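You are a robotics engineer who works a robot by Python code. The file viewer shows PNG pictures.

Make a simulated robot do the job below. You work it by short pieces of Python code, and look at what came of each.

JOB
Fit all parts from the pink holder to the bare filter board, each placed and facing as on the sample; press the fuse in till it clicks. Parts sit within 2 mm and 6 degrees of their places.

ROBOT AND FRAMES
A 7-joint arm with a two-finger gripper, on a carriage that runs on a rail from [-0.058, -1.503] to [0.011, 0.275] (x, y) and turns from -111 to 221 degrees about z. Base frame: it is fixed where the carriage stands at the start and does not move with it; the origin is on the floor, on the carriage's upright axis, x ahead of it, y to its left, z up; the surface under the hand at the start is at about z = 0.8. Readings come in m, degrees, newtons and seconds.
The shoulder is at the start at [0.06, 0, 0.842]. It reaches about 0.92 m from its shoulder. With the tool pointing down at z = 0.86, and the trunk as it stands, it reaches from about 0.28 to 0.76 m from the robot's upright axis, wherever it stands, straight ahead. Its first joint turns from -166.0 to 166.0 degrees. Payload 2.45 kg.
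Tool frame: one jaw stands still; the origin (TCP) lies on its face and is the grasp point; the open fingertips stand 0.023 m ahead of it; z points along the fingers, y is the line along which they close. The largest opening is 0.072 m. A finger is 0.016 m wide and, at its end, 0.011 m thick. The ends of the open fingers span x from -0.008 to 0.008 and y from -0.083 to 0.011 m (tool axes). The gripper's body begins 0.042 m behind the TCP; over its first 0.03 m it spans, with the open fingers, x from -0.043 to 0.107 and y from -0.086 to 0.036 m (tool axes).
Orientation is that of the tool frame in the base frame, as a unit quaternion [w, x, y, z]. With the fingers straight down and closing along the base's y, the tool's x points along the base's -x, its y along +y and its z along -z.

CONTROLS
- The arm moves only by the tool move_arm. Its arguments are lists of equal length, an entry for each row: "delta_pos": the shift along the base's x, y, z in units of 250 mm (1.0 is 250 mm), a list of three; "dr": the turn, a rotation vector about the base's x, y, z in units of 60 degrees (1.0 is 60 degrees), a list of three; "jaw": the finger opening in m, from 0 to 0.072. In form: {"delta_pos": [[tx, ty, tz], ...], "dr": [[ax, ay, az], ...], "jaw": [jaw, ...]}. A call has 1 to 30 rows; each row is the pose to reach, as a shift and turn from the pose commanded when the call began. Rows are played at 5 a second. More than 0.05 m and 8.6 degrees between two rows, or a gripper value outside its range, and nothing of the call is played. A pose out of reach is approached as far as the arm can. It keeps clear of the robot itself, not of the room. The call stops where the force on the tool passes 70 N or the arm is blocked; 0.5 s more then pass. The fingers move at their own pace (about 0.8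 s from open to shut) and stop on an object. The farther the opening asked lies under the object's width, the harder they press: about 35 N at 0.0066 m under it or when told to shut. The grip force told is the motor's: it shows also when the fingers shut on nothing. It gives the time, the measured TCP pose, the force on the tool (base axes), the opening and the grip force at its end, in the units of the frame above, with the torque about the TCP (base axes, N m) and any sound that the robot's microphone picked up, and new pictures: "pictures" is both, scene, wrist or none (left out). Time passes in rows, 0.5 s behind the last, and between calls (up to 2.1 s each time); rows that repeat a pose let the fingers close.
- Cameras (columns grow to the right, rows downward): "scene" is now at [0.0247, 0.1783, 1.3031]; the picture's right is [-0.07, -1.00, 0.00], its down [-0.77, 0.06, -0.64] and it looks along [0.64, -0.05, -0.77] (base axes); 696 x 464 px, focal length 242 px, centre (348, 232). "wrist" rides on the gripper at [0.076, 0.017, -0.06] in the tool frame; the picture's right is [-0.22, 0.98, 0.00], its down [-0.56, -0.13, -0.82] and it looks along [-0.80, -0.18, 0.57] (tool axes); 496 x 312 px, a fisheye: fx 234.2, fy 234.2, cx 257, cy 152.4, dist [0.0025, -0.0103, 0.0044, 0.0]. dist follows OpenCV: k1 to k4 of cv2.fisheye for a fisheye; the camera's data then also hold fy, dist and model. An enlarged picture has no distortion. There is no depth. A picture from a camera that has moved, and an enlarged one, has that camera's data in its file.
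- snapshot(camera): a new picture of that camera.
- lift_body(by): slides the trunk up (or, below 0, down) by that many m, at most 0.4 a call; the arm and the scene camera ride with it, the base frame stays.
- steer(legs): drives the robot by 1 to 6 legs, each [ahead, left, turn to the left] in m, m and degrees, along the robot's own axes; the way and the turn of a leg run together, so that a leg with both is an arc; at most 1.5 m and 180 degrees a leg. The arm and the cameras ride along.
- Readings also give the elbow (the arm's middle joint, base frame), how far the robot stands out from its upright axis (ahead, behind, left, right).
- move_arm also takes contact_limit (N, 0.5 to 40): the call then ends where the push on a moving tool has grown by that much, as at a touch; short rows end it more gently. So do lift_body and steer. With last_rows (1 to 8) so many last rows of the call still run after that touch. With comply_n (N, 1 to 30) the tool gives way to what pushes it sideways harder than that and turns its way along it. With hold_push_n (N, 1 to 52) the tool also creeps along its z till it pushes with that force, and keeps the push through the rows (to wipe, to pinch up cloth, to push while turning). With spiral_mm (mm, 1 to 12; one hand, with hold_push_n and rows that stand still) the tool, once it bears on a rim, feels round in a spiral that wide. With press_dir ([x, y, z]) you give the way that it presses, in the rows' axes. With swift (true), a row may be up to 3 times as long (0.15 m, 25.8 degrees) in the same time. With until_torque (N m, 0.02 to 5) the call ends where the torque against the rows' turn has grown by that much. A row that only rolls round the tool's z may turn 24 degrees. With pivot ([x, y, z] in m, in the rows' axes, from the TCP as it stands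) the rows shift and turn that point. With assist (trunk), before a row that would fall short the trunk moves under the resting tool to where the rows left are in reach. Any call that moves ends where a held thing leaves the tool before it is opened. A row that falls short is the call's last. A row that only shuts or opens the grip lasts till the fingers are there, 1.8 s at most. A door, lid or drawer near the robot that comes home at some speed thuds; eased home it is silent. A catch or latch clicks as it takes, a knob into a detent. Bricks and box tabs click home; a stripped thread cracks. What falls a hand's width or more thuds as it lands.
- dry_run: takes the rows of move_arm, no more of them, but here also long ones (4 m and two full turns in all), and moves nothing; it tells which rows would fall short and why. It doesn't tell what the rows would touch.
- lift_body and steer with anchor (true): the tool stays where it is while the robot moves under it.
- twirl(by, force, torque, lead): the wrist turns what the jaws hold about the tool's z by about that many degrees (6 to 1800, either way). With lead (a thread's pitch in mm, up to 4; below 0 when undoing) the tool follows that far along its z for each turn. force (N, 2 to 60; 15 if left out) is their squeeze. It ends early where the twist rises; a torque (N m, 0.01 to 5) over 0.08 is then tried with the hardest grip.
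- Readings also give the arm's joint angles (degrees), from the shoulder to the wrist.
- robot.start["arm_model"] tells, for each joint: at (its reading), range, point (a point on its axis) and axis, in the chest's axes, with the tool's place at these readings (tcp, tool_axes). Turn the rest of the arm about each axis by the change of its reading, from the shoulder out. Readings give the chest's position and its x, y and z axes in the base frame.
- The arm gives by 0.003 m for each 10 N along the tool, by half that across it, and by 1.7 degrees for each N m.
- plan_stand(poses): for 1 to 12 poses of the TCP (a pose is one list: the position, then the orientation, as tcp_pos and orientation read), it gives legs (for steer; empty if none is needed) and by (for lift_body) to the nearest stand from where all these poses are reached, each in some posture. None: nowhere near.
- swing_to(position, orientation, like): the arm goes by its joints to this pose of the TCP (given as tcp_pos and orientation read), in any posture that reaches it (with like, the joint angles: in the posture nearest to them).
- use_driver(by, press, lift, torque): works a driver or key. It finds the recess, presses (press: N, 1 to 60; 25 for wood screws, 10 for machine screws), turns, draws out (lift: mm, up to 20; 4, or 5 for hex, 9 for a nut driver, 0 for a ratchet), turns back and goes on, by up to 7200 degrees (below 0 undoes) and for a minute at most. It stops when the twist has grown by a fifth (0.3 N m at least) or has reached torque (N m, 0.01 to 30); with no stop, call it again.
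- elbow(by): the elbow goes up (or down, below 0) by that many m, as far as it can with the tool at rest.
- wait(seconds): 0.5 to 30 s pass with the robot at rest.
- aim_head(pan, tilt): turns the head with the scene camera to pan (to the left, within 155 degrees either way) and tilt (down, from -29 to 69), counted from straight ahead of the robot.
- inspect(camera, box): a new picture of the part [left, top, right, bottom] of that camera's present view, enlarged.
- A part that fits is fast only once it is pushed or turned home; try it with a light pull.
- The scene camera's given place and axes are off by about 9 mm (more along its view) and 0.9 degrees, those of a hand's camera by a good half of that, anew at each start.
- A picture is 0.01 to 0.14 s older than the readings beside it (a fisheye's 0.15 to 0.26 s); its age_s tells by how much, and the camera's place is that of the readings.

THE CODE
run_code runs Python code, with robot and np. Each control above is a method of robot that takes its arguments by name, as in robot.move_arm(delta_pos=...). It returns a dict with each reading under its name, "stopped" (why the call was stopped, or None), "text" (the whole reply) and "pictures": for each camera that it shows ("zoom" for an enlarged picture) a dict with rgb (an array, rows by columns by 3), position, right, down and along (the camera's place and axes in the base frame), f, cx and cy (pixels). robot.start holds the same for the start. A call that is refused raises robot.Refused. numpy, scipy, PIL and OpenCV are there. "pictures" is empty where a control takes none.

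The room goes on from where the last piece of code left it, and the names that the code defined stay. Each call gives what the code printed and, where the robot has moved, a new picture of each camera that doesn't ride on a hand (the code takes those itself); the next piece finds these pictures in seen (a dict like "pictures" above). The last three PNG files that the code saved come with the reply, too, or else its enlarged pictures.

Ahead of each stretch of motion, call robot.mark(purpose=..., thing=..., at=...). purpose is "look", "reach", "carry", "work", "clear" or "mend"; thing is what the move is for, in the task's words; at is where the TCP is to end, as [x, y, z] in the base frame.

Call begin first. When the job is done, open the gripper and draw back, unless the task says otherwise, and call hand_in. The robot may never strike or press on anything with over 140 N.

Request:
begin()

```text
The code runs in /workdir/runs/start0.
clock: 0.0
tcp_pos: [0.4492, 0.2227, 1.1044]
orientation: [0.0, 0.0, 1.0, 0.0]
contact_force: [0.0, 0.6, 0.2]
ft_torque: [-0.01, 0.03, 0.0]
grip_width: 0.072
grasp_force: 0.0
joint angles: [-27.7, 12.8, 2.8, 74.1, -38.2, 113.9, -7.2]
elbow: [0.1707, 0.0588, 1.228]
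trunk travel left (down, up): [-0.325, 0.265]
robot x, y, heading: [0.0015, 0.0024, -0.1]
stands out: [0.501, 0.228, 0.49, 1.718]
chest position: [0.001, -0.0002, 0.8432]
chest axes: [[1.0, 0.0, 0.0], [0.0, 1.0, 0.0], [0.0, 0.0, 1.0]]
head pan, tilt: [-4.2, 50.2]
at 0 s; pictures: scene
```

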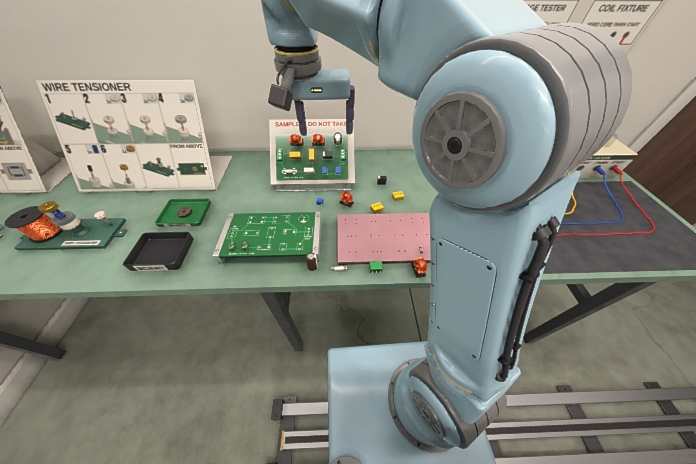

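```python
import pprint
print({k:v for k,v in robot.start.items() if k not in('pictures','text')})
from PIL import Image
def save(p,name): Image.fromarray(p['rgb']).save(name)
r=robot.inspect(camera='scene',box=[200,100,450,290]); 
print(r['text']); print({k:v for k,v in r['pictures']['zoom'].items() if k!='rgb'}, r['pictures']['zoom']['rgb'].shape)
save(r['pictures']['zoom'],'a.png')
r=robot.inspect(camera='scene',box=[255,110,375,195]); save(r['pictures']['zoom'],'b.png')
r=robot.snapshot(camera='wrist'); save(r['pictures']['wrist'],'c.png')
print({k:v for k,v in r['pictures']['wrist'].items() if k!='rgb'})
```

```text
{'stopped': None, 'clock': 0.0, 'tcp_pos': [0.4492, 0.2227, 1.1044], 'orientation': [0.0, 0.0, 1.0, 0.0], 'contact_force': [0.0, 0.6, 0.2], 'ft_torque': [-0.01, 0.03, 0.0], 'grip_width': 0.072, 'grasp_force': 0.0, 'joint angles': [-27.7, 12.8, 2.8, 74.1, -38.2, 113.9, -7.2], 'elbow': [0.1707, 0.0588, 1.228], 'trunk travel left (down, up)': [-0.325, 0.265], 'robot x, y, heading': [0.0015, 0.0024, -0.1], 'stands out': [0.501, 0.228, 0.49, 1.718], 'chest position': [0.001, -0.0002, 0.8432], 'chest axes': [[1.0, 0.0, 0.0], [0.0, 1.0, 0.0], [0.0, 0.0, 1.0]], 'head pan, tilt': [-4.2, 50.2], 'arm_model': {'at': [-27.66, 12.79, 2.81, 74.14, -38.16, 113.9, -7.17], 'range': [[-164.0, 164.0], [-84.0, 118.0], [-147.0, 147.0], [2.0, 147.0], [-164.0, 164.0], [-164.0, 164.0], [-172.0, 172.0]], 'point': [[0.06, 0.0, -0.1684], [0.06, 0.0, 0.0], [0.0839, 0.0125, 0.1187], [0.1717, 0.0607, 0.3873], [0.2595, 0.1116, 0.4312], [0.4494, 0.2229, 0.443], [0.4494, 0.2229, 0.373]], 'axis': [[0.0, 0.0, -1.0], [-0.4641, 0.8858, 0.0], [0.1961, 0.1028, 0.9752], [-0.5059, 0.8625, 0.0108], [0.8616, 0.5047, 0.0538], [0.1084, 0.8593, -0.4999], [0.0, 0.0003, -1.0]], 'slides': [False, False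, False, False, False, False, False], 'tcp': [0.4494, 0.2229, 0.2614], 'tool_axes': [[-1.0, 0.0004, 0.0], [0.0004, 1.0, 0.0003], [0.0, 0.0003, -1.0]]}}
2.44 times; it has an f, cx and cy of its own
{'position': array([0.0247, 0.1783, 1.3031]), 'right': array([-0.0739, -0.9973,  0.    ]), 'down': array([-0.7663,  0.0568, -0.64  ]), 'along': array([ 0.6382, -0.0473, -0.7684]), 'f': 590.7, 'cx': 404.2, 'cy': 322.4, 'age_s': 0.05} (464, 696, 3)
{'position': array([0.3744, 0.2392, 1.1635]), 'right': array([0.2175, 0.9761, 0.001 ]), 'down': array([ 0.5594, -0.1255,  0.8194]), 'along': array([ 0.7998, -0.1777, -0.5734]), 'f': 234.2, 'cx': 257.0, 'cy': 152.4, 'fy': 234.2, 'dist': array([ 0.0025, -0.0103,  0.0044,  0.    ]), 'model': 'fisheye', 'age_s': 0.199}
at 0 s; pictures: a.png, b.png, c.png
```

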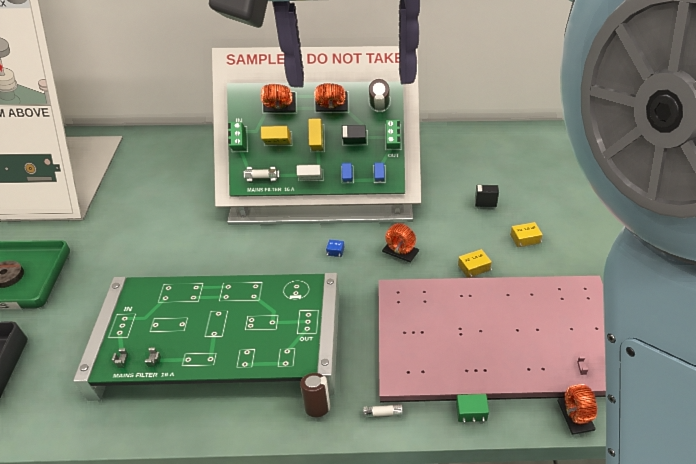

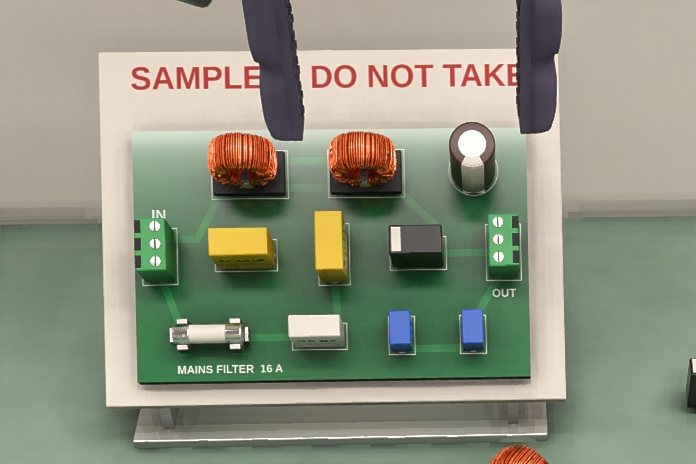

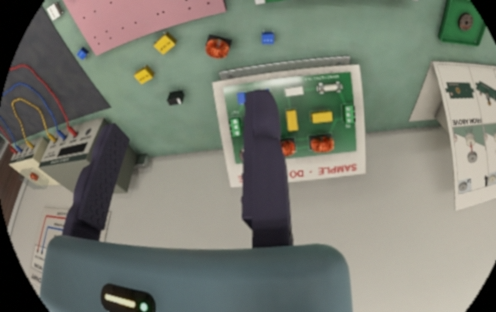

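```python
def zoom(cam,box,name=None):
    r=robot.inspect(camera=cam,box=box); p=r['pictures']['zoom']
    if name: save(p,name)
    return p
Z0a=zoom('scene',[208,195,328,275],'a.png')
Z0b=zoom('scene',[320,200,440,280],'b.png')
Z0c=zoom('scene',[305,160,425,240],'c.png')
```

```text
at 0 s; pictures: a.png, b.png, c.png
```

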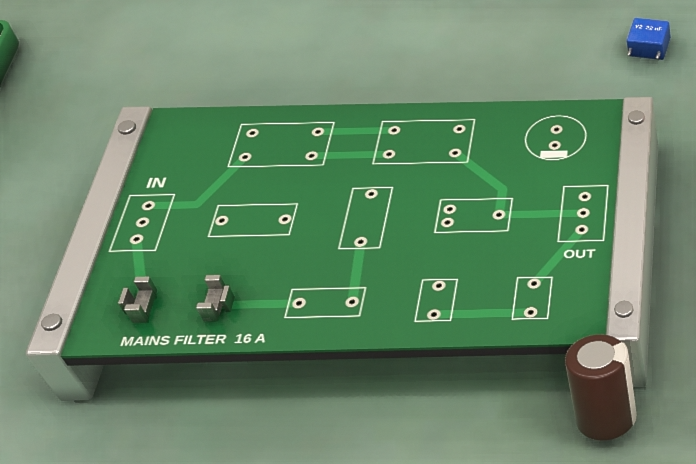

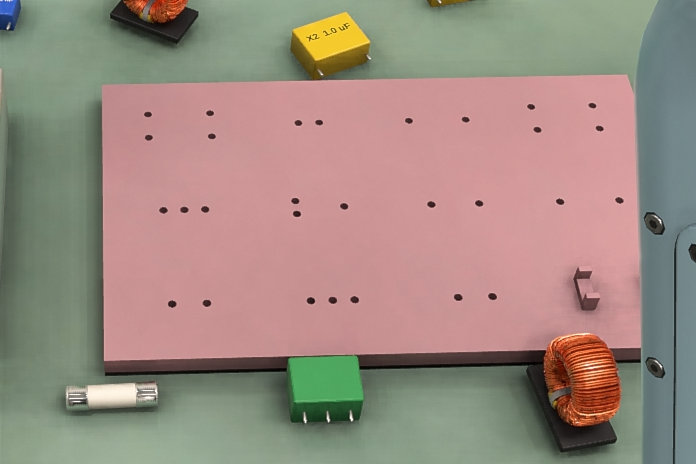

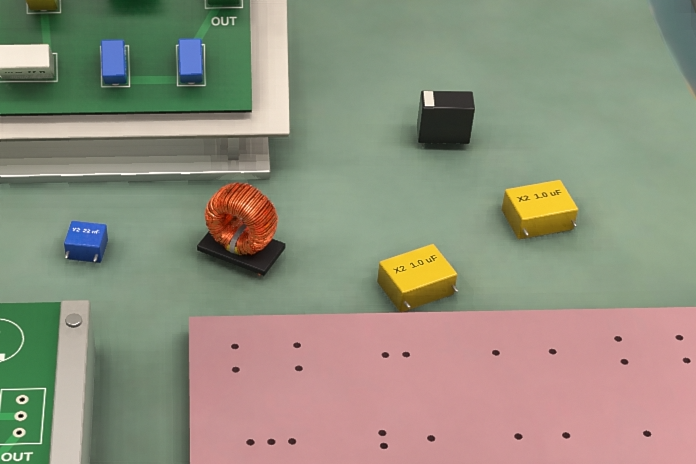

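```python
Z1a=zoom('wrist',[30,0,190,110],'a.png')
Z1b=zoom('wrist',[130,0,290,110],'b.png')
Z1c=zoom('wrist',[210,55,380,190],'c.png')
```

```text
at 0 s; pictures: a.png, b.png, c.png
```

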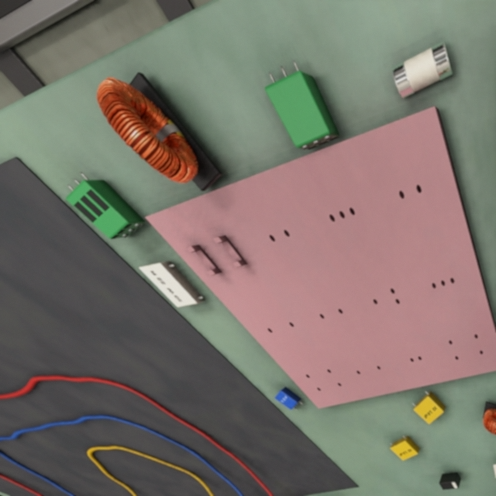

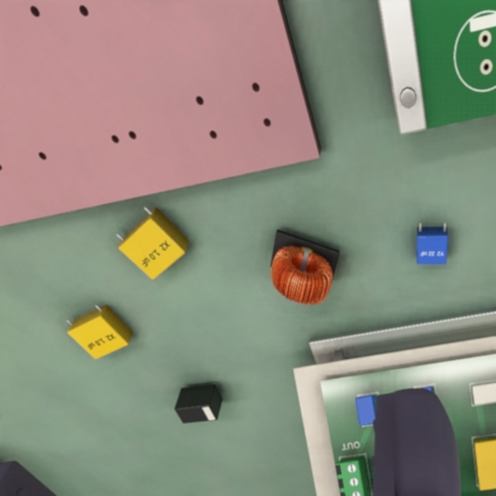

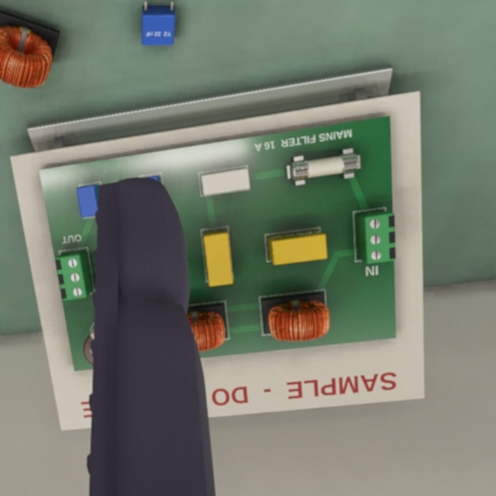

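```python
import time, cv2, os
from scipy.spatial.transform import Rotation as Rot
np.set_printoptions(precision=4,suppress=True,linewidth=160)
def ray(p,u,v):
    d=p['right']*(u-p['cx'])/p['f']+p['down']*(v-p['cy'])/p['f']+p['along']
    return np.array(p['position']),d/np.linalg.norm(d)
def onz(p,u,v,z):
    o,d=ray(p,u,v); return o+d*(z-o[2])/d[2]
def tri(obs):
    A=np.zeros((3,3));b=np.zeros(3)
    for p,u,v in obs:
        o,d=ray(p,u,v);M=np.eye(3)-np.outer(d,d);A+=M;b+=M@o
    X=np.linalg.solve(A,b)
    return X,[round(float(np.linalg.norm(np.cross(X-ray(p,u,v)[0],ray(p,u,v)[1])))*1000,2) for p,u,v in obs]
for n,a,b in [('h1',(148,114),(267,122)),('h2',(149,137),(255,87)),('h3',(210,113),(213,134)),('h4',(212,136),(199,100))]:
    print(n,tri([(Z0b,*a),(Z1b,*b)]))
print('screw',tri([(Z0a,636,117),(Z1b,407,97)]))
print('pad',tri([(Z0a,556,129),(Z1b,486,67)]))
for n,p,u,v,z in [('boardNL',Z0a,65,357,.82),('boardFR',Z0a,623,99,.82),('fuse',Z0b,112,396,.805),('term1',Z0b,325,385,.81),('chokeB',Z0b,575,405,.81),('y1',Z0c,418,270,.81),('y2',Z0c,540,203,.81),('relay',Z0c,446,100,.82),('blue1',Z0c,86,238,.805),('chokeA',Z0c,240,250,.81),('ecap',Z0a,597,355,.835),('term2',Z1a,105,207,.81),('white',Z1a,170,285,.81),('blue2',Z1a,288,398,.805)]:
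    print(n,onz(p,u,v,z))
G0=zoom('scene',[250,35,380,145],'a.png')
E0=zoom('scene',[290,240,350,280],'b.png')
S0=zoom('scene',[270,128,354,184],'c.png')
print({k:v for k,v in E0.items() if k!='rgb'})
print({k:v for k,v in Z1a.items() if k!='rgb'})
```

```text
h1 (array([0.465 , 0.1503, 0.8269]), [2.32, 2.32])
h2 (array([0.4502, 0.1508, 0.8274]), [2.4, 2.4])
h3 (array([0.4633, 0.1215, 0.8275]), [2.64, 2.64])
h4 (array([0.4487, 0.122 , 0.8279]), [2.67, 2.67])
screw (array([0.4642, 0.2228, 0.8498]), [1.82, 1.82])
pad (array([0.4625, 0.2591, 0.8462]), [1.38, 1.38])
boardNL [0.3724 0.462  0.82  ]
boardFR [0.5048 0.2339 0.82  ]
fuse [0.3278 0.1766 0.805 ]
term1 [0.3235 0.0895 0.81  ]
chokeB [ 0.3067 -0.01    0.81  ]
y1 [0.524  0.0565 0.81  ]
y2 [ 0.569  -0.0148  0.81  ]
relay [0.6456 0.0234 0.82  ]
blue1 [0.5652 0.223  0.805 ]
chokeA [0.5451 0.1445 0.81  ]
ecap [0.3468 0.2408 0.835 ]
term2 [ 0.3066 -0.1221  0.81  ]
white [ 0.3516 -0.1337  0.81  ]
blue2 [ 0.4634 -0.1346  0.805 ]
{'position': array([0.0247, 0.1783, 1.3031]), 'right': array([-0.0739, -0.9973,  0.    ]), 'down': array([-0.7663,  0.0568, -0.64  ]), 'along': array([ 0.6382, -0.0473, -0.7684]), 'f': 2805.9, 'cx': 672.8, 'cy': -92.8, 'age_s': 0.05}
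{'position': array([0.3744, 0.2392, 1.1635]), 'right': array([0.2175, 0.9761, 0.001 ]), 'down': array([ 0.5594, -0.1255,  0.8194]), 'along': array([ 0.7998, -0.1777, -0.5734]), 'f': 253.6, 'cx': 543.6, 'cy': 543.6, 'age_s': 0.199}
at 0 s; pictures: a.png, b.png, c.png
```

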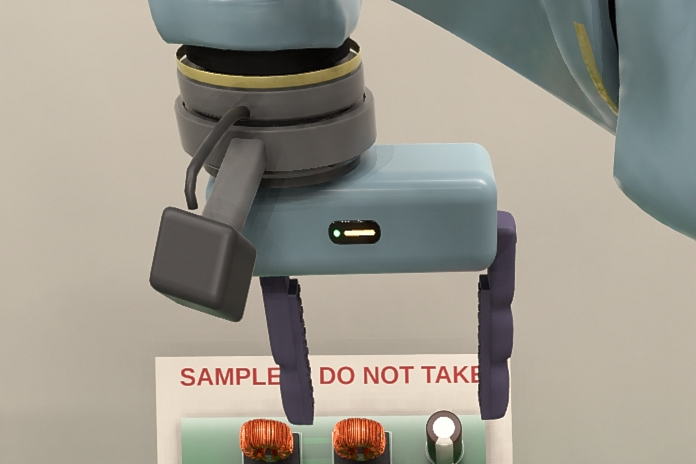

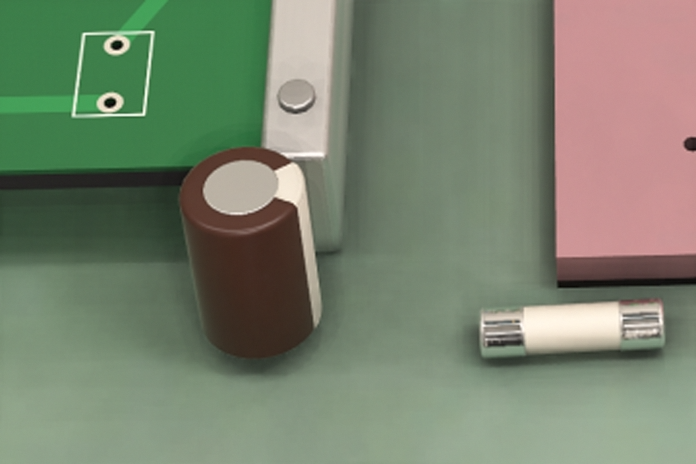

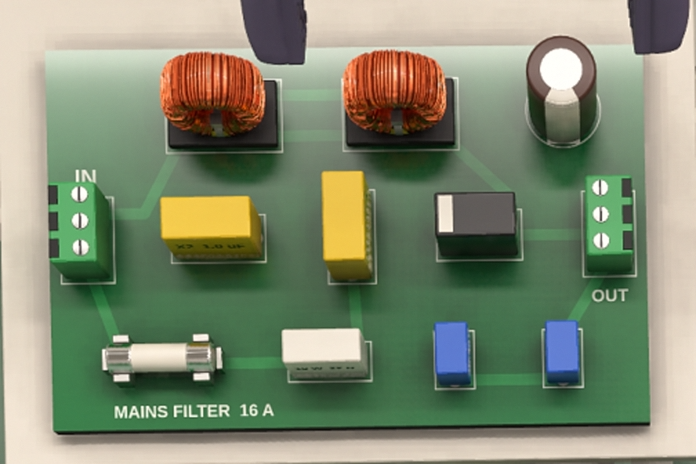

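```python
from scipy.optimize import least_squares
AM=robot.start['arm_model']
AT=np.array(AM['at']);RNG=np.array(AM['range']);PT=np.array(AM['point']);AX=np.array(AM['axis']);AX/=np.linalg.norm(AX,axis=1)[:,None]
R0=Rot.from_matrix(np.array(AM['tool_axes']).T).as_matrix();T0=np.array(AM['tcp'])
CH=np.array(robot.start['chest position'])
def fk(q,ch=None,full=False):
    ch=CH if ch is None else ch
    R=np.eye(3);t=np.zeros(3);pts=[];axs=[]
    for i in range(7):
        pts.append(R@PT[i]+t+ch);axs.append(R@AX[i])
        Ri=Rot.from_rotvec(AX[i]*np.radians(q[i]-AT[i])).as_matrix()
        t=t+R@(PT[i]-Ri@PT[i]);R=R@Ri
    if full: return R@T0+t+ch,R@R0,np.array(pts),np.array(axs)
    return R@T0+t+ch,R@R0
def ik(p,R,q0,ch=None,it=60):
    q=np.array(q0,float)
    for k in range(it):
        pp,RR,pts,axs=fk(q,ch,True)
        e=np.r_[p-pp,0.3*Rot.from_matrix(R@RR.T).as_rotvec()]
        if np.linalg.norm(e)<1e-5:break
        J=np.vstack([np.cross(axs,pp-pts).T,0.3*axs.T])
        free=np.ones(7,bool)
        for _ in range(3):
            Jf=J*free
            dq=np.degrees(Jf.T@np.linalg.solve(Jf@Jf.T+1e-4*np.eye(6),e))
            bad=((q+dq<RNG[:,0])|(q+dq>RNG[:,1]))&free&((q<=RNG[:,0]+1e-6)|(q>=RNG[:,1]-1e-6))
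            if not bad.any():break
            free&=~bad
        m=np.abs(dq).max()
        if m>15:dq*=15/m
        q=np.clip(q+dq,RNG[:,0],RNG[:,1])
    return q,np.linalg.norm(e)
def q2R(q): return Rot.from_quat([q[1],q[2],q[3],q[0]]).as_matrix()
def R2q(R):
    x,y,z,w=Rot.from_matrix(R).as_quat();return [float(w),float(x),float(y),float(z)]
def Rz(a): return Rot.from_euler('z',a,degrees=True).as_matrix()
def Ry(a): return Rot.from_euler('y',a,degrees=True).as_matrix()
def Rx(a): return Rot.from_euler('x',a,degrees=True).as_matrix()
def tool(az,lean=0):
    # az: azimuth of the tool's +x (camera side); lean>0: hand leans to the camera side
    return Rz(az)@Ry(lean)@np.diag([1.,-1,-1])
print(tool(180)); print(fk(AT))
rng=np.random.default_rng(0)
def sols(p,R,ch=None,n=40):
    out=[]
    for k in range(n):
        q0=np.array([-np.degrees(np.arctan2(p[1]-(CH if ch is None else ch)[1],p[0]))+rng.normal()*15,25,rng.normal()*15,90,rng.uniform(-160,160),rng.uniform(-150,150),rng.uniform(-170,170)])
        q,e=ik(np.array(p),R,q0,ch)
        if e<1e-4: out.append(q)
    return out
def show(name,p,R,ch=None):
    s=sols(p,R,ch)
    pos=[q for q in s if q[5]>0];neg=[q for q in s if q[5]<0]
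    f=lambda L:(np.round(min(L,key=lambda q:abs(q[2])+0.3*abs(q[6])+0.3*abs(q[4]))).astype(int) if L else None)
    print(name,'+',f(pos),'-',f(neg))
show('term1 pick A',[0.335,0.09,0.83],tool(0,33))
show('term1 pick B',[0.34,0.09,0.825],tool(180,-57))
show('IN place A',[0.42,0.43,0.85],tool(90,-57))
show('IN place B',[0.42,0.43,0.85],tool(-90,33))
show('OUT place A inward',[0.42,0.25,0.85],tool(-90,-57))
show('OUT place A outward',[0.42,0.25,0.85],tool(90,-57))
show('OUT place B outward',[0.42,0.25,0.85],tool(-90,33))
show('y1 pick A',[0.535,0.06,0.825],tool(30,33))
show('y1 pick B',[0.54,0.06,0.825],tool(210,-57))
show('y2 pick A',[0.58,-0.015,0.825],tool(15,33))
show('y2 pick B',[0.58,-0.015,0.825],tool(195,-57))
show('y place A',[0.40,0.39,0.85],tool(0,-57))
show('y place B',[0.40,0.39,0.85],tool(180,33))
show('white pick A',[0.35,-0.14,0.825],tool(-90,33))
show('white pick B',[0.35,-0.14,0.825],tool(90,-57))
show('blue1 pick A',[0.575,0.22,0.825],tool(0,33))
show('blue1 pick B',[0.575,0.22,0.825],tool(180,-57))
```

```text
[[-1.  0.  0.]
 [ 0.  1.  0.]
 [ 0.  0. -1.]]
(array([0.4504, 0.2227, 1.1046]), array([[-1.    ,  0.0004,  0.    ],
       [ 0.0004,  1.    ,  0.0003],
       [ 0.    ,  0.0003, -1.    ]]))
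term1 pick A + [-13  18   1 126 -16  82 165] - [ -16   18   -3  126 -148  -82   31]
term1 pick B + [-10  30   2 118 -25 108 -27] - [ -18   30   -8  118 -134 -109 -142]
IN place A + [-38  28   0 114  84  49  33] - [ -41   28   -4  114  -70  -51 -120]
IN place B + [-40  27   3 104  34  38 -91] - [ -45   27   -3  104 -122  -40  106]
OUT place A inward + [-48  37   0  96 -73 117 -68] - [ -79   47  -49   96 -162 -101  156]
OUT place A outward + [-17  20  -3 130  67  65  19] - [ -21   20   -7  130  -77  -67 -126]
OUT place B outward + [ -22   16    1  123   40   45 -120] - [ -19   16    4  123 -117  -45   84]
y1 pick A + [-10  39   1  87 -43 104 133] - [ -12   39   -1   87 -157 -104   16]
y1 pick B + [-13  50  -1  74 -72 144 -73] - [ -12   50    1   74 -139 -144 -138]
y2 pick A + [ -1  45   0  75 -45 113 130] - [  -1   45    0   75 -150 -113   25]
y2 pick B + [ -8  57 -14  60 -80 164 -95] - [  -8   57  -14   60 -112 -164 -126]
y place A + [ -67   26   -3  118 -103   56  -59] - [-68  26  -5 118 107 -55 151]
y place B + [-59  24   0 110 -60  44  84] - [-57  24   2 110 142 -45 -72]
white pick A + [  45   17    7  128    8   71 -167] - [  28   18  -14  128 -127  -74   47]
white pick B + [ 45  27   0 124   8  95  -8] - [  45   27    0  124 -114  -95 -131]
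blue1 pick A + [-23  51  -7  63 -27 122 153] - [ -22   51   -5   63 -124 -122   58]
blue1 pick B + None - None
at 0 s; pictures: none, as the robot has not moved
```

```python
import pickle
STATE={'last':robot.start}
def cur():
    r=STATE['last'];return np.array(r['tcp_pos']),q2R(r['orientation'])
def zoom(cam,box,name=None):
    r=robot.inspect(camera=cam,box=[float(b) for b in box]); p=dict(r['pictures']['zoom'])
    p['cam']=cam;p['tcp'],p['R']=cur();p['grip']=STATE['last']['grip_width'];p['stop']=STATE.get('stop',0)
    if name: save(p,name)
    return p
r=robot.inspect(camera='wrist',box=[220,75,320,175]);print(r.keys(), r['text'])
F0=zoom('wrist',[215,75,315,175],'a.png')
F1=zoom('wrist',[200,80,340,260],'b.png')
F2=zoom('scene',[292,90,364,138],'c.png')
for p in (F0,F1,F2):print({k:v for k,v in p.items() if k in('f','cx','cy','position')})
```

```text
dict_keys(['stopped', 'text', '4.69 times; it has an f, cx and cy of its own', 'pictures']) 4.69 times; it has an f, cx and cy of its own
{'position': array([0.3744, 0.2392, 1.1635]), 'f': 1099.2, 'cx': 206.7, 'cy': 386.2}
{'position': array([0.3744, 0.2392, 1.1635]), 'f': 581.2, 'cx': 209.3, 'cy': 194.0}
{'position': array([0.0247, 0.1783, 1.3031]), 'f': 2338.3, 'cx': 541.3, 'cy': 1372.7}
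at 0 s; pictures: a.png, b.png, c.png
```

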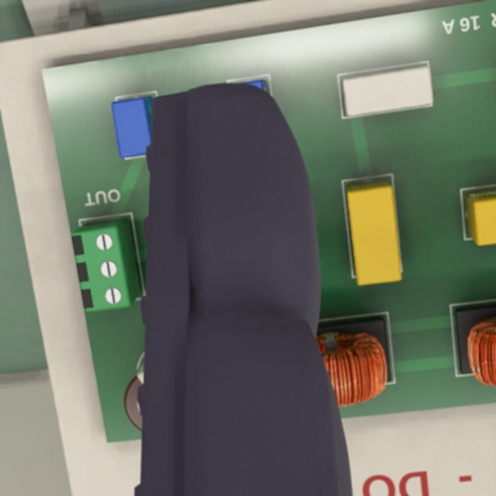

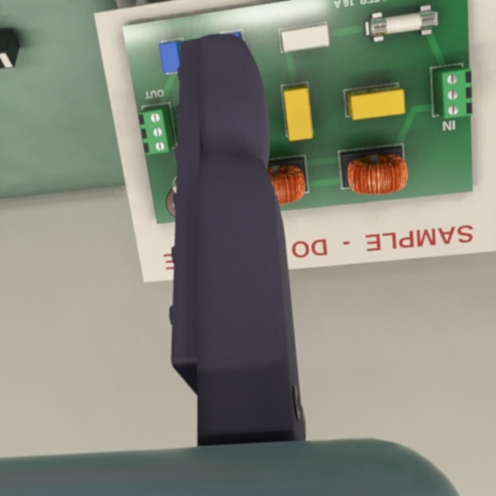

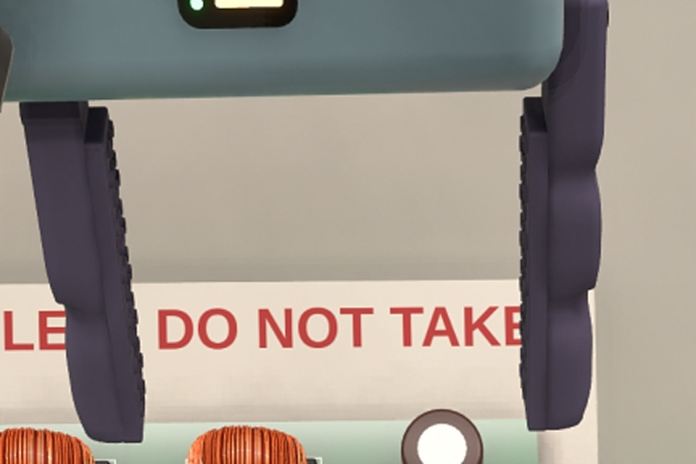

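```python
from scipy import ndimage as ndi
PADS={'chL1':(252,133),'chL2':(318,131),'chL3':(245,157),'chL4':(311,155),'chR1':(394,130),'chR2':(459,129),'chR3':(389,154),'chR4':(455,153),'ec1':(556,129),'ec2':(555,145),
'in1':(148,205),'in2':(142,222),'in3':(136,239),'yA1':(222,220),'yA2':(285,219),'yB1':(371,194),'yB2':(360,241),'re1':(450,209),'re2':(447,222),'re3':(499,214),'out1':(585,196),'out2':(583,212),'out3':(581,229),
'w1':(299,303),'w2':(352,302),'bA1':(438,285),'bA2':(434,314),'bB1':(534,283),'bB2':(530,312)}
HOLES=[(148,114),(149,137),(210,113),(212,136),(298,123),(319,122),(409,120),(465,119),(531,106),(537,129),(592,105),(599,128),(163,210),(184,209),(205,209),(295,201),(297,214),(344,206),(431,204),(479,203),(560,201),(619,200),(172,304),(207,303),(311,300),(333,300),(355,299),(458,297),(492,296)]
def blob(p,u,v,rad):
    # centroid of the dark dot near (u,v); pixel-centre coordinates (+0.5)
    g=p['rgb'].astype(float)[...,0]
    H,W=g.shape;R=int(np.ceil(rad*2.2))+2
    if u-R<0 or v-R<0 or u+R>=W or v+R>=H:return None
    u0,v0=int(u)-R,int(v)-R
    s=ndi.gaussian_filter(g[v0:v0+2*R+1,u0:u0+2*R+1],0.6)
    hi=np.percentile(s,97);lo=s.min()
    if hi-lo<50:return None
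    lab,n=ndi.label(s<lo+0.5*(hi-lo))
    best=None
    for i in range(1,n+1):
        m=lab==i
        if m[0].any() or m[-1].any() or m[:,0].any() or m[:,-1].any():continue
        w=np.clip(lo+0.6*(hi-lo)-s,0,0.35*(hi-lo))*ndi.binary_dilation(m)
        cy,cx=ndi.center_of_mass(w);d=np.hypot(cx+u0+.5-u,cy+v0+.5-v)
        if best is None or d<best[0]:best=(d,cx+u0+.5,cy+v0+.5,m.sum())
    return None if best is None else best[1:]
OBS=[] # (pic,name,u,v,sigma_px)
LM={}
for k,(u,v) in PADS.items():
    b=blob(Z0a,u,v,4); 
    if b: OBS.append((Z0a,k,b[0],b[1],0.3)); LM[k]=onz(Z0a,b[0],b[1],0.84)
    else: print('miss',k)
for i,(u,v) in enumerate(HOLES):
    b=blob(Z0b,u,v,3.5);k='h%d'%i
    if b: OBS.append((Z0b,k,b[0],b[1],0.3)); LM[k]=onz(Z0b,b[0],b[1],0.82)
    else: print('miss',k)
for k,(u,v) in {'h0':(267,122),'h1':(255,87),'h2':(213,134),'h3':(199,100),'h4':(132,135),'h5':(115,139),'h6':(43,156),'h16':None,'ec1':(486,67),'ec2':(484,38)}.items() if False else {'h0':(267,122),'h1':(255,87),'h2':(213,134),'h3':(199,100),'h4':(132,135),'h5':(115,139),'h6':(43,156),'ec1':(486,67),'ec2':(484,38)}.items():
    b=blob(Z1b,u,v,4.5)
    if b: OBS.append((Z1b,k,b[0],b[1],0.3))
    else: print('miss',k)
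for k,(u,v) in {'h22':(419,189),'h23':(402,195),'h24':(352,211),'h25':(342,214),'h26':(332,218),'h27':(287,233),'h28':(272,238),'h21':(270,330),'h20':(292,324),'h19':(322,316),'h18':(341,311),'h17':(375,301)}.items():
    b=blob(Z1a,u,v,2.5)
    if b: OBS.append((Z1a,k,b[0],b[1],0.3))
    else: print('miss',k)
print(len(OBS))
for p in (Z0a,Z0b,Z0c): p.update(cam='scene',tcp=cur()[0],R=cur()[1],stop=0)
for p in (Z1a,Z1b,Z1c): p.update(cam='wrist',tcp=cur()[0],R=cur()[1],stop=0)
CAL={'scene':np.zeros(6),'wrist':np.zeros(6)}
def campose(p,cal=None):
    c=(CAL if cal is None else cal)[p['cam']]
    M=np.array([p['right'],p['down'],p['along']]).T
    U,_,Vt=np.linalg.svd(M);M=U@Vt
    return np.array(p['position'])+M@c[3:],M@Rot.from_rotvec(c[:3]).as_matrix()
def proj(p,X,cal=None):
    o,M=campose(p,cal);Y=(np.asarray(X)-o)@M
    return np.stack([p['cx']+p['f']*Y[...,0]/Y[...,2],p['cy']+p['f']*Y[...,1]/Y[...,2]],-1)
def ray(p,u,v):
    o,M=campose(p);d=M@np.array([(u-p['cx'])/p['f'],(v-p['cy'])/p['f'],1]);return o,d/np.linalg.norm(d)
names=sorted(LM)
def res(x):
    cal={'scene':x[:6],'wrist':x[6:12]};zb,zh=x[12:14]
    L={k:np.r_[x[14+2*i:16+2*i],zh if k[0]=='h' else zb] for i,k in enumerate(names)}
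    r=[x[:3]/np.radians(.52),x[3:6]/[.004,.004,.007],x[6:9]/np.radians(.3),x[9:12]/[.0022,.0022,.004]]
    for p in (Z0a,Z0b,Z1a,Z1b):
        o=[q for q in OBS if q[0] is p]
        r.append(((proj(p,np.array([L[q[1]] for q in o]),cal)-np.array([q[2:4] for q in o]))/0.3).ravel())
    return np.concatenate(r)
x0=np.r_[np.zeros(12),.84,.82,np.concatenate([LM[k][:2] for k in names])]
s=least_squares(res,x0,x_scale=1e-3);x=s.x
C=np.linalg.inv(s.jac.T@s.jac);sd=np.sqrt(np.diag(C))
print(x[:14],sd[:14],s.cost,np.abs(s.fun[12:]).max())
CAL={'scene':x[:6].copy(),'wrist':x[6:12].copy()}
for i,k in enumerate(names):LM[k]=np.r_[x[14+2*i:16+2*i],x[13] if k[0]=='h' else x[12]]
for k in PADS:print(k,LM[k])
```

```text
miss ec1
miss ec2
77
[ 0.001   0.0026 -0.0046 -0.0002 -0.0032 -0.0052 -0.0009  0.0025  0.0049 -0.0001 -0.0011  0.0008  1.3808  0.8307] [  0.0028   0.004    0.0035   0.0027   0.0032   0.0057   0.0043   0.0042   0.0037   0.002    0.002    0.0038 232.219    0.0071] 1.9487796797731105 0.3289422744035164
chL1 [-0.0458  0.1448  1.3808]
chL2 [-0.0456  0.1494  1.3808]
chL3 [-0.0435  0.1447  1.3808]
chL4 [-0.0433  0.1493  1.3808]
chR1 [-0.0454  0.1546  1.3808]
chR2 [-0.0452  0.1592  1.3808]
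chR3 [-0.0431  0.1546  1.3808]
chR4 [-0.0429  0.1591  1.3808]
ec1 [-0.0447  0.1659  1.3808]
ec2 [-0.0432  0.1659  1.3808]
in1 [-0.0395  0.1392  1.3808]
in2 [-0.0381  0.1391  1.3808]
in3 [-0.0366  0.139   1.3808]
yA1 [-0.0379  0.1443  1.3808]
yA2 [-0.0377  0.1484  1.3808]
yB1 [-0.0395  0.1538  1.3808]
yB2 [-0.0354  0.1536  1.3808]
re1 [-0.0378  0.1592  1.3808]
re2 [-0.0367  0.1591  1.3808]
re3 [-0.0371  0.1625  1.3808]
out1 [-0.0383  0.1681  1.3808]
out2 [-0.0369  0.168   1.3808]
out3 [-0.0355  0.168   1.3808]
w1 [-0.0307  0.1504  1.3808]
w2 [-0.0305  0.1538  1.3808]
bA1 [-0.0315  0.1591  1.3808]
bA2 [-0.0292  0.159   1.3808]
bB1 [-0.0312  0.1651  1.3808]
bB2 [-0.029   0.165   1.3808]
at 0 s; pictures: none, as the robot has not moved
```

```python
for k,(u,v) in {'ec1':(486.5,67),'ec2':(484.5,38.5)}.items(): OBS.append((Z1b,k,u,v,0.5))
for k,(u,v) in PADS.items(): LM[k]=onz(Z0a,u,v,.85)
x0=np.r_[np.zeros(12),.85,.83,np.concatenate([LM[k][:2] for k in names])]
s=least_squares(res,x0,x_scale=1e-3);x=s.x
C=np.linalg.inv(s.jac.T@s.jac);sd=np.sqrt(np.diag(C))
print(x[:14],sd[:14],s.cost,np.abs(s.fun[12:]).max())
CAL={'scene':x[:6].copy(),'wrist':x[6:12].copy()}
for i,k in enumerate(names):LM[k]=np.r_[x[14+2*i:16+2*i],x[13] if k[0]=='h' else x[12]]
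for k in PADS:print(k,LM[k])
for n,o in {'y1 pinL':[(Z0c,409,306),(Z1b,146,208)],'y1 pinR':[(Z0c,458,291),(Z1b,118,235)],'y2 pinL':[(Z0c,528,235),(Z1b,97,306)],'y2 pinR':[(Z0c,578,227),(Z1b,68,321)],'b1 pinL':[(Z0c,67,260),(Z1b,444,223)],'b1 pinR':[(Z0c,96,261),(Z1b,420,223)],
  'stand R':[(Z0c,270,174),(Z1b,310,343)],'card R':[(Z0c,289,134),(Z1b,294,368)],'relay':[(Z0c,429,98),(Z1b,208,413)],'t1 pin':[(Z0b,329,421),(Z1a,282,67)]}.items(): print(n,*tri(o))
A=zoom('scene',[520,100,696,290],'a.png')
B=zoom('wrist',[0,0,150,200],'b.png')
Cc=zoom('wrist',[35,0,100,65],'c.png')
```

```text
[ 0.0025  0.0025 -0.0046 -0.0004 -0.0026 -0.0044 -0.0017  0.0035  0.0059 -0.0002 -0.0009  0.0008  0.8517  0.8306] [0.002  0.004  0.0035 0.0027 0.0031 0.0056 0.004  0.0039 0.0035 0.002  0.002  0.0038 0.0068 0.0071] 2.8235974091637965 0.6794181513066633
chL1 [0.4689 0.394  0.8517]
chL2 [0.4678 0.3651 0.8517]
chL3 [0.4545 0.3946 0.8517]
chL4 [0.4533 0.3657 0.8517]
chR1 [0.4664 0.3314 0.8517]
chR2 [0.4653 0.3025 0.8517]
chR3 [0.452  0.332  0.8517]
chR4 [0.4508 0.3031 0.8517]
ec1 [0.4621 0.2593 0.8517]
ec2 [0.4524 0.2596 0.8517]
in1 [0.429  0.4303 0.8517]
in2 [0.4198 0.4306 0.8517]
in3 [0.4107 0.431  0.8517]
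yA1 [0.4185 0.3976 0.8517]
yA2 [0.4175 0.3712 0.8517]
yB1 [0.4292 0.3367 0.8517]
yB2 [0.4029 0.3377 0.8517]
re1 [0.4183 0.3024 0.8517]
re2 [0.411  0.3027 0.8517]
re3 [0.4138 0.2814 0.8517]
out1 [0.4215 0.2454 0.8517]
out2 [0.4124 0.2458 0.8517]
out3 [0.4032 0.2461 0.8517]
w1 [0.3725 0.3582 0.8517]
w2 [0.3717 0.337  0.8517]
bA1 [0.3776 0.303  0.8517]
bA2 [0.3632 0.3036 0.8517]
bB1 [0.376  0.2646 0.8517]
bB2 [0.3616 0.2651 0.8517]
y1 pinL [0.4898 0.0663 0.8268] [0.32, 0.32]
y1 pinR [0.5001 0.0405 0.825 ] [0.24, 0.24]
y2 pinL [ 0.5373 -0.0015  0.825 ] [0.19, 0.19]
y2 pinR [ 0.5433 -0.0288  0.8234] [0.07, 0.07]
b1 pinL [0.5367 0.2301 0.8233] [0.25, 0.25]
b1 pinR [0.5328 0.216  0.8252] [0.23, 0.23]
stand R [0.5975 0.124  0.8212] [0.07, 0.07]
card R [0.5967 0.1149 0.8476] [0.29, 0.29]
relay [0.6189 0.0389 0.8496] [0.34, 0.34]
t1 pin [0.3004 0.0912 0.8275] [0.23, 0.23]
at 0 s; pictures: a.png, b.png, c.png
```

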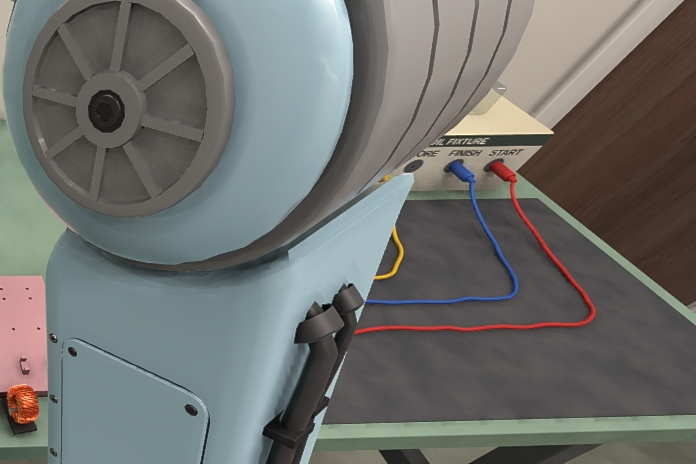

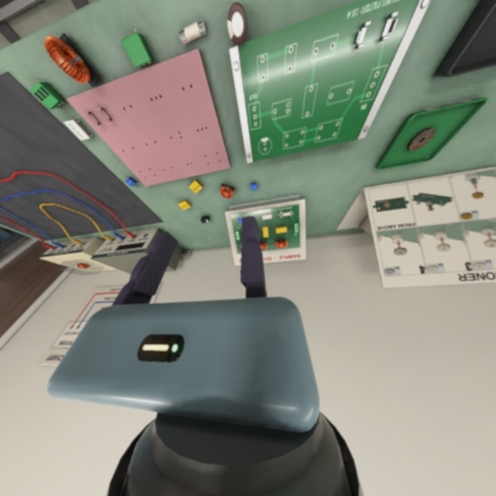

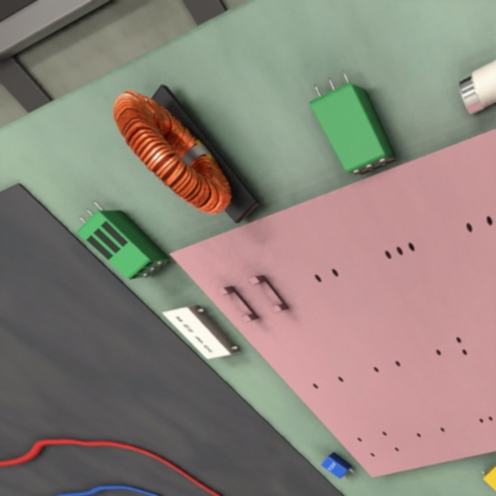

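```python
from scipy.spatial.transform import Slerp
STATE.update(cmd_p=np.array([0.4493,0.2228,1.1044]),cmd_R=tool(180),jaw=0.072,stop=0)
STOPS={0:robot.start}
def path(wps,step=0.035,rstep=7.0,blend=0.35,ease=True,p0=None,R0_=None,j0=None):
    # wps: list of (p,R,jaw); smooth rows through them
    P=[STATE['cmd_p'] if p0 is None else p0]+[np.array(w[0],float) for w in wps]
    Rs=[STATE['cmd_R'] if R0_ is None else R0_]+[w[1] for w in wps];J=[STATE['jaw'] if j0 is None else j0]
    for w in wps:J.append(J[-1] if len(w)<3 or w[2] is None else w[2])
    L=[max(np.linalg.norm(P[i+1]-P[i])/(wps[i][3] if len(wps[i])>3 else step),np.degrees(Rot.from_matrix(Rs[i+1]@Rs[i].T).magnitude())/rstep,1e-3) for i in range(len(wps))]
    S=np.r_[0,np.cumsum(L)];sl=Slerp(S,Rot.from_matrix(np.array(Rs)));P=np.array(P)
    n=max(1,int(np.ceil(S[-1]+(1.0 if ease and S[-1]>1.5 else 0)-1e-6)))
    v=np.ones(n)
    if ease and n>=3:v[0]=0.55;v[-1]=0.45
    s=np.cumsum(v)/v.sum()*S[-1]
    rows=[]
    for k,t in enumerate(s):
        t=min(t,S[-1]);w=min(blend*2,t,S[-1]-t)
        tt=np.clip(t+np.linspace(-w,w,5),0,S[-1])
        p=np.array([np.interp(tt,S,P[:,i]).mean() for i in range(3)])
        rows.append((p,sl(t).as_matrix(),float(np.interp(t,S,J))))
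    return rows
def torows(rows):
    p0,R0c=STATE['cmd_p'],STATE['cmd_R']
    return dict(delta_pos=[((r[0]-p0)/0.25).tolist() for r in rows],dr=[(np.degrees(Rot.from_matrix(r[1]@R0c.T).as_rotvec())/60).tolist() for r in rows],jaw=[min(0.072,max(0.,r[2])) for r in rows])
def took(r):
    STATE['last']=r;STATE['stop']+=1;STOPS[STATE['stop']]=r
def play(rows,quiet=False,**kw):
    r=robot.move_arm(**torows(rows),**kw);took(r)
    STATE['jaw']=rows[-1][2]
    if r['stopped'] or kw.get('hold_push_n') or kw.get('comply_n'):
        STATE['cmd_p'],STATE['cmd_R']=cur()
    else: STATE['cmd_p'],STATE['cmd_R']=rows[-1][0].copy(),rows[-1][1].copy()
    if not quiet: print(r['text'])
    p,R=cur();print('stop',STATE['stop'],'err mm',(p-rows[-1][0])*1000,'deg',np.degrees(Rot.from_matrix(R@rows[-1][1].T).as_rotvec()))
    return r
def dry(rows):
    r=robot.dry_run(**torows(rows));print(len(rows),'rows:',r['text']);return r
def simq(rows,q=None):
    q=np.array(STATE['last']['joint angles']) if q is None else q;ch=np.array(STATE['last']['chest position']);Q=[]
    for r in rows:
        q,e=ik(r[0],r[1],q,ch);Q.append(np.r_[q,e*1000])
    return np.array(Q)
rows=path([([0.405,0.185,1.01],tool(180,-45),0.06)])
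print(simq(rows).round(0));dry(rows)
robot.mark(purpose='reach',thing='terminal block',at=[0.32,0.10,0.845])
r=play(rows,pictures='both')
save(r['pictures']['wrist'],'a.png')
print({k:v for k,v in r['pictures']['wrist'].items() if k!='rgb'})
```

```text
[[-27.  13.   3.  75. -38. 117.  -9.   0.]
 [-26.  14.   3.  76. -38. 122. -13.   0.]
 [-24.  16.   3.  77. -38. 127. -17.   0.]
 [-23.  17.   3.  79. -39. 132. -22.   0.]
 [-21.  18.   3.  81. -40. 137. -26.   0.]
 [-20.  20.   4.  83. -42. 142. -30.   0.]
 [-18.  21.   5.  85. -44. 147. -35.   0.]
 [-17.  22.   6.  86. -45. 149. -37.   0.]]
8 rows: every row is in reach
clock: 2.2
tcp_pos: [0.4044, 0.1836, 1.0085]
orientation: [-0.381, 0.0, 0.925, 0.0]
contact_force: [0.8, 0.0, -0.1]
ft_torque: [0.01, -0.02, -0.03]
grip_width: 0.0602
grasp_force: 0.1
joint angles: [-16.7, 22.2, 6.6, 86.3, -45.4, 148.5, -36.3]
elbow: [0.2395, 0.0578, 1.2047]
joints allow a turn about the tool's z of: [240.0, -200.0]
trunk travel left (down, up): [-0.325, 0.265]
robot x, y, heading: [0.0015, 0.0024, -0.1]
stands out: [0.593, 0.228, 0.49, 1.718]
chest position: [0.001, -0.0002, 0.8432]
chest axes: [[1.0, 0.0, 0.0], [0.0, 1.0, 0.0], [0.0, 0.0, 1.0]]
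head pan, tilt: [-4.2, 50.2]
stop 1 err mm [-0.6 -1.4 -1.5] deg [-0.     -0.2273  0.    ]
{'position': array([0.3933, 0.2011, 1.1048]), 'right': array([ 0.1548,  0.9759, -0.154 ]), 'down': array([ 0.9746, -0.1252,  0.186 ]), 'along': array([ 0.1623, -0.1789, -0.9704]), 'f': 234.2, 'cx': 257.0, 'cy': 152.4, 'fy': 234.2, 'dist': array([ 0.0025, -0.0103,  0.0044,  0.    ]), 'model': 'fisheye', 'age_s': 0.219}
at 2 s; pictures: scene, a.png
```

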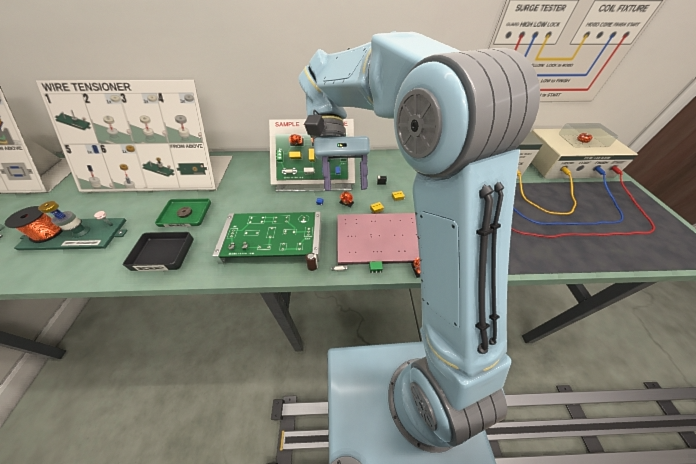

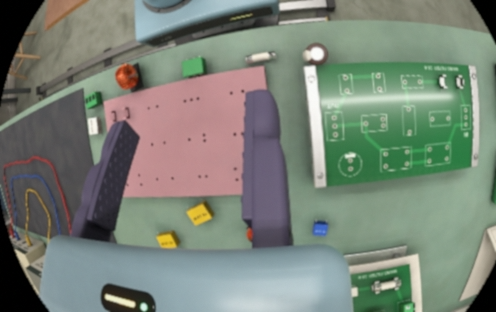

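```python
W1={}
for n,b in {'boardR':[305,60,400,190],'boardL':[385,55,485,180],'hold1':[170,45,275,150],'hold2':[95,90,200,200],'right':[70,55,150,145],'far':[150,185,230,255],'blue1':[290,195,360,265],'ecap':[240,35,335,80],'term1':[165,45,220,90]}.items():
    W1[n]=zoom('wrist',b)
print({k:v for k,v in W1['boardR'].items() if k!='rgb'})
print({k:v for k,v in W1['term1'].items() if k!='rgb'})
def sheet(ps,name,cols=2):
    ims=[p['rgb'] if isinstance(p,dict) else p for p in ps]
    h=max(i.shape[0] for i in ims);w=max(i.shape[1] for i in ims)
    rows_=int(np.ceil(len(ims)/cols));S=np.zeros((h*rows_,w*cols,3),np.uint8)
    for k,i in enumerate(ims):S[k//cols*h:k//cols*h+i.shape[0],k%cols*w:k%cols*w+i.shape[1]]=i
    Image.fromarray(S).save(name)
sheet([W1[k] for k in('boardR','boardL','hold1','hold2')],'a.png')
sheet([W1[k] for k in('right','far','blue1','ecap')],'b.png')
S1={'grip':zoom('scene',[290,100,410,195])}
sheet([S1['grip'],W1['term1']],'c.png')
```

```text
{'position': array([0.3933, 0.2011, 1.1048]), 'right': array([ 0.1548,  0.9759, -0.154 ]), 'down': array([ 0.9746, -0.1252,  0.186 ]), 'along': array([ 0.1623, -0.1789, -0.9704]), 'f': 740.8, 'cx': -106.7, 'cy': 358.1, 'age_s': 0.219, 'cam': 'wrist', 'tcp': array([0.4044, 0.1836, 1.0085]), 'R': array([[-0.7099,  0.    , -0.7043],
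       [ 0.    ,  1.    ,  0.    ],
       [ 0.7043,  0.    , -0.7099]]), 'grip': 0.0602, 'stop': 1}
{'position': array([0.3933, 0.2011, 1.1048]), 'right': array([ 0.1548,  0.9759, -0.154 ]), 'down': array([ 0.9746, -0.1252,  0.186 ]), 'along': array([ 0.1623, -0.1789, -0.9704]), 'f': 1734.6, 'cx': 778.7, 'cy': 941.4, 'age_s': 0.219, 'cam': 'wrist', 'tcp': array([0.4044, 0.1836, 1.0085]), 'R': array([[-0.7099,  0.    , -0.7043],
       [ 0.    ,  1.    ,  0.    ],
       [ 0.7043,  0.    , -0.7099]]), 'grip': 0.0602, 'stop': 1}
at 2 s; pictures: a.png, b.png, c.png
```

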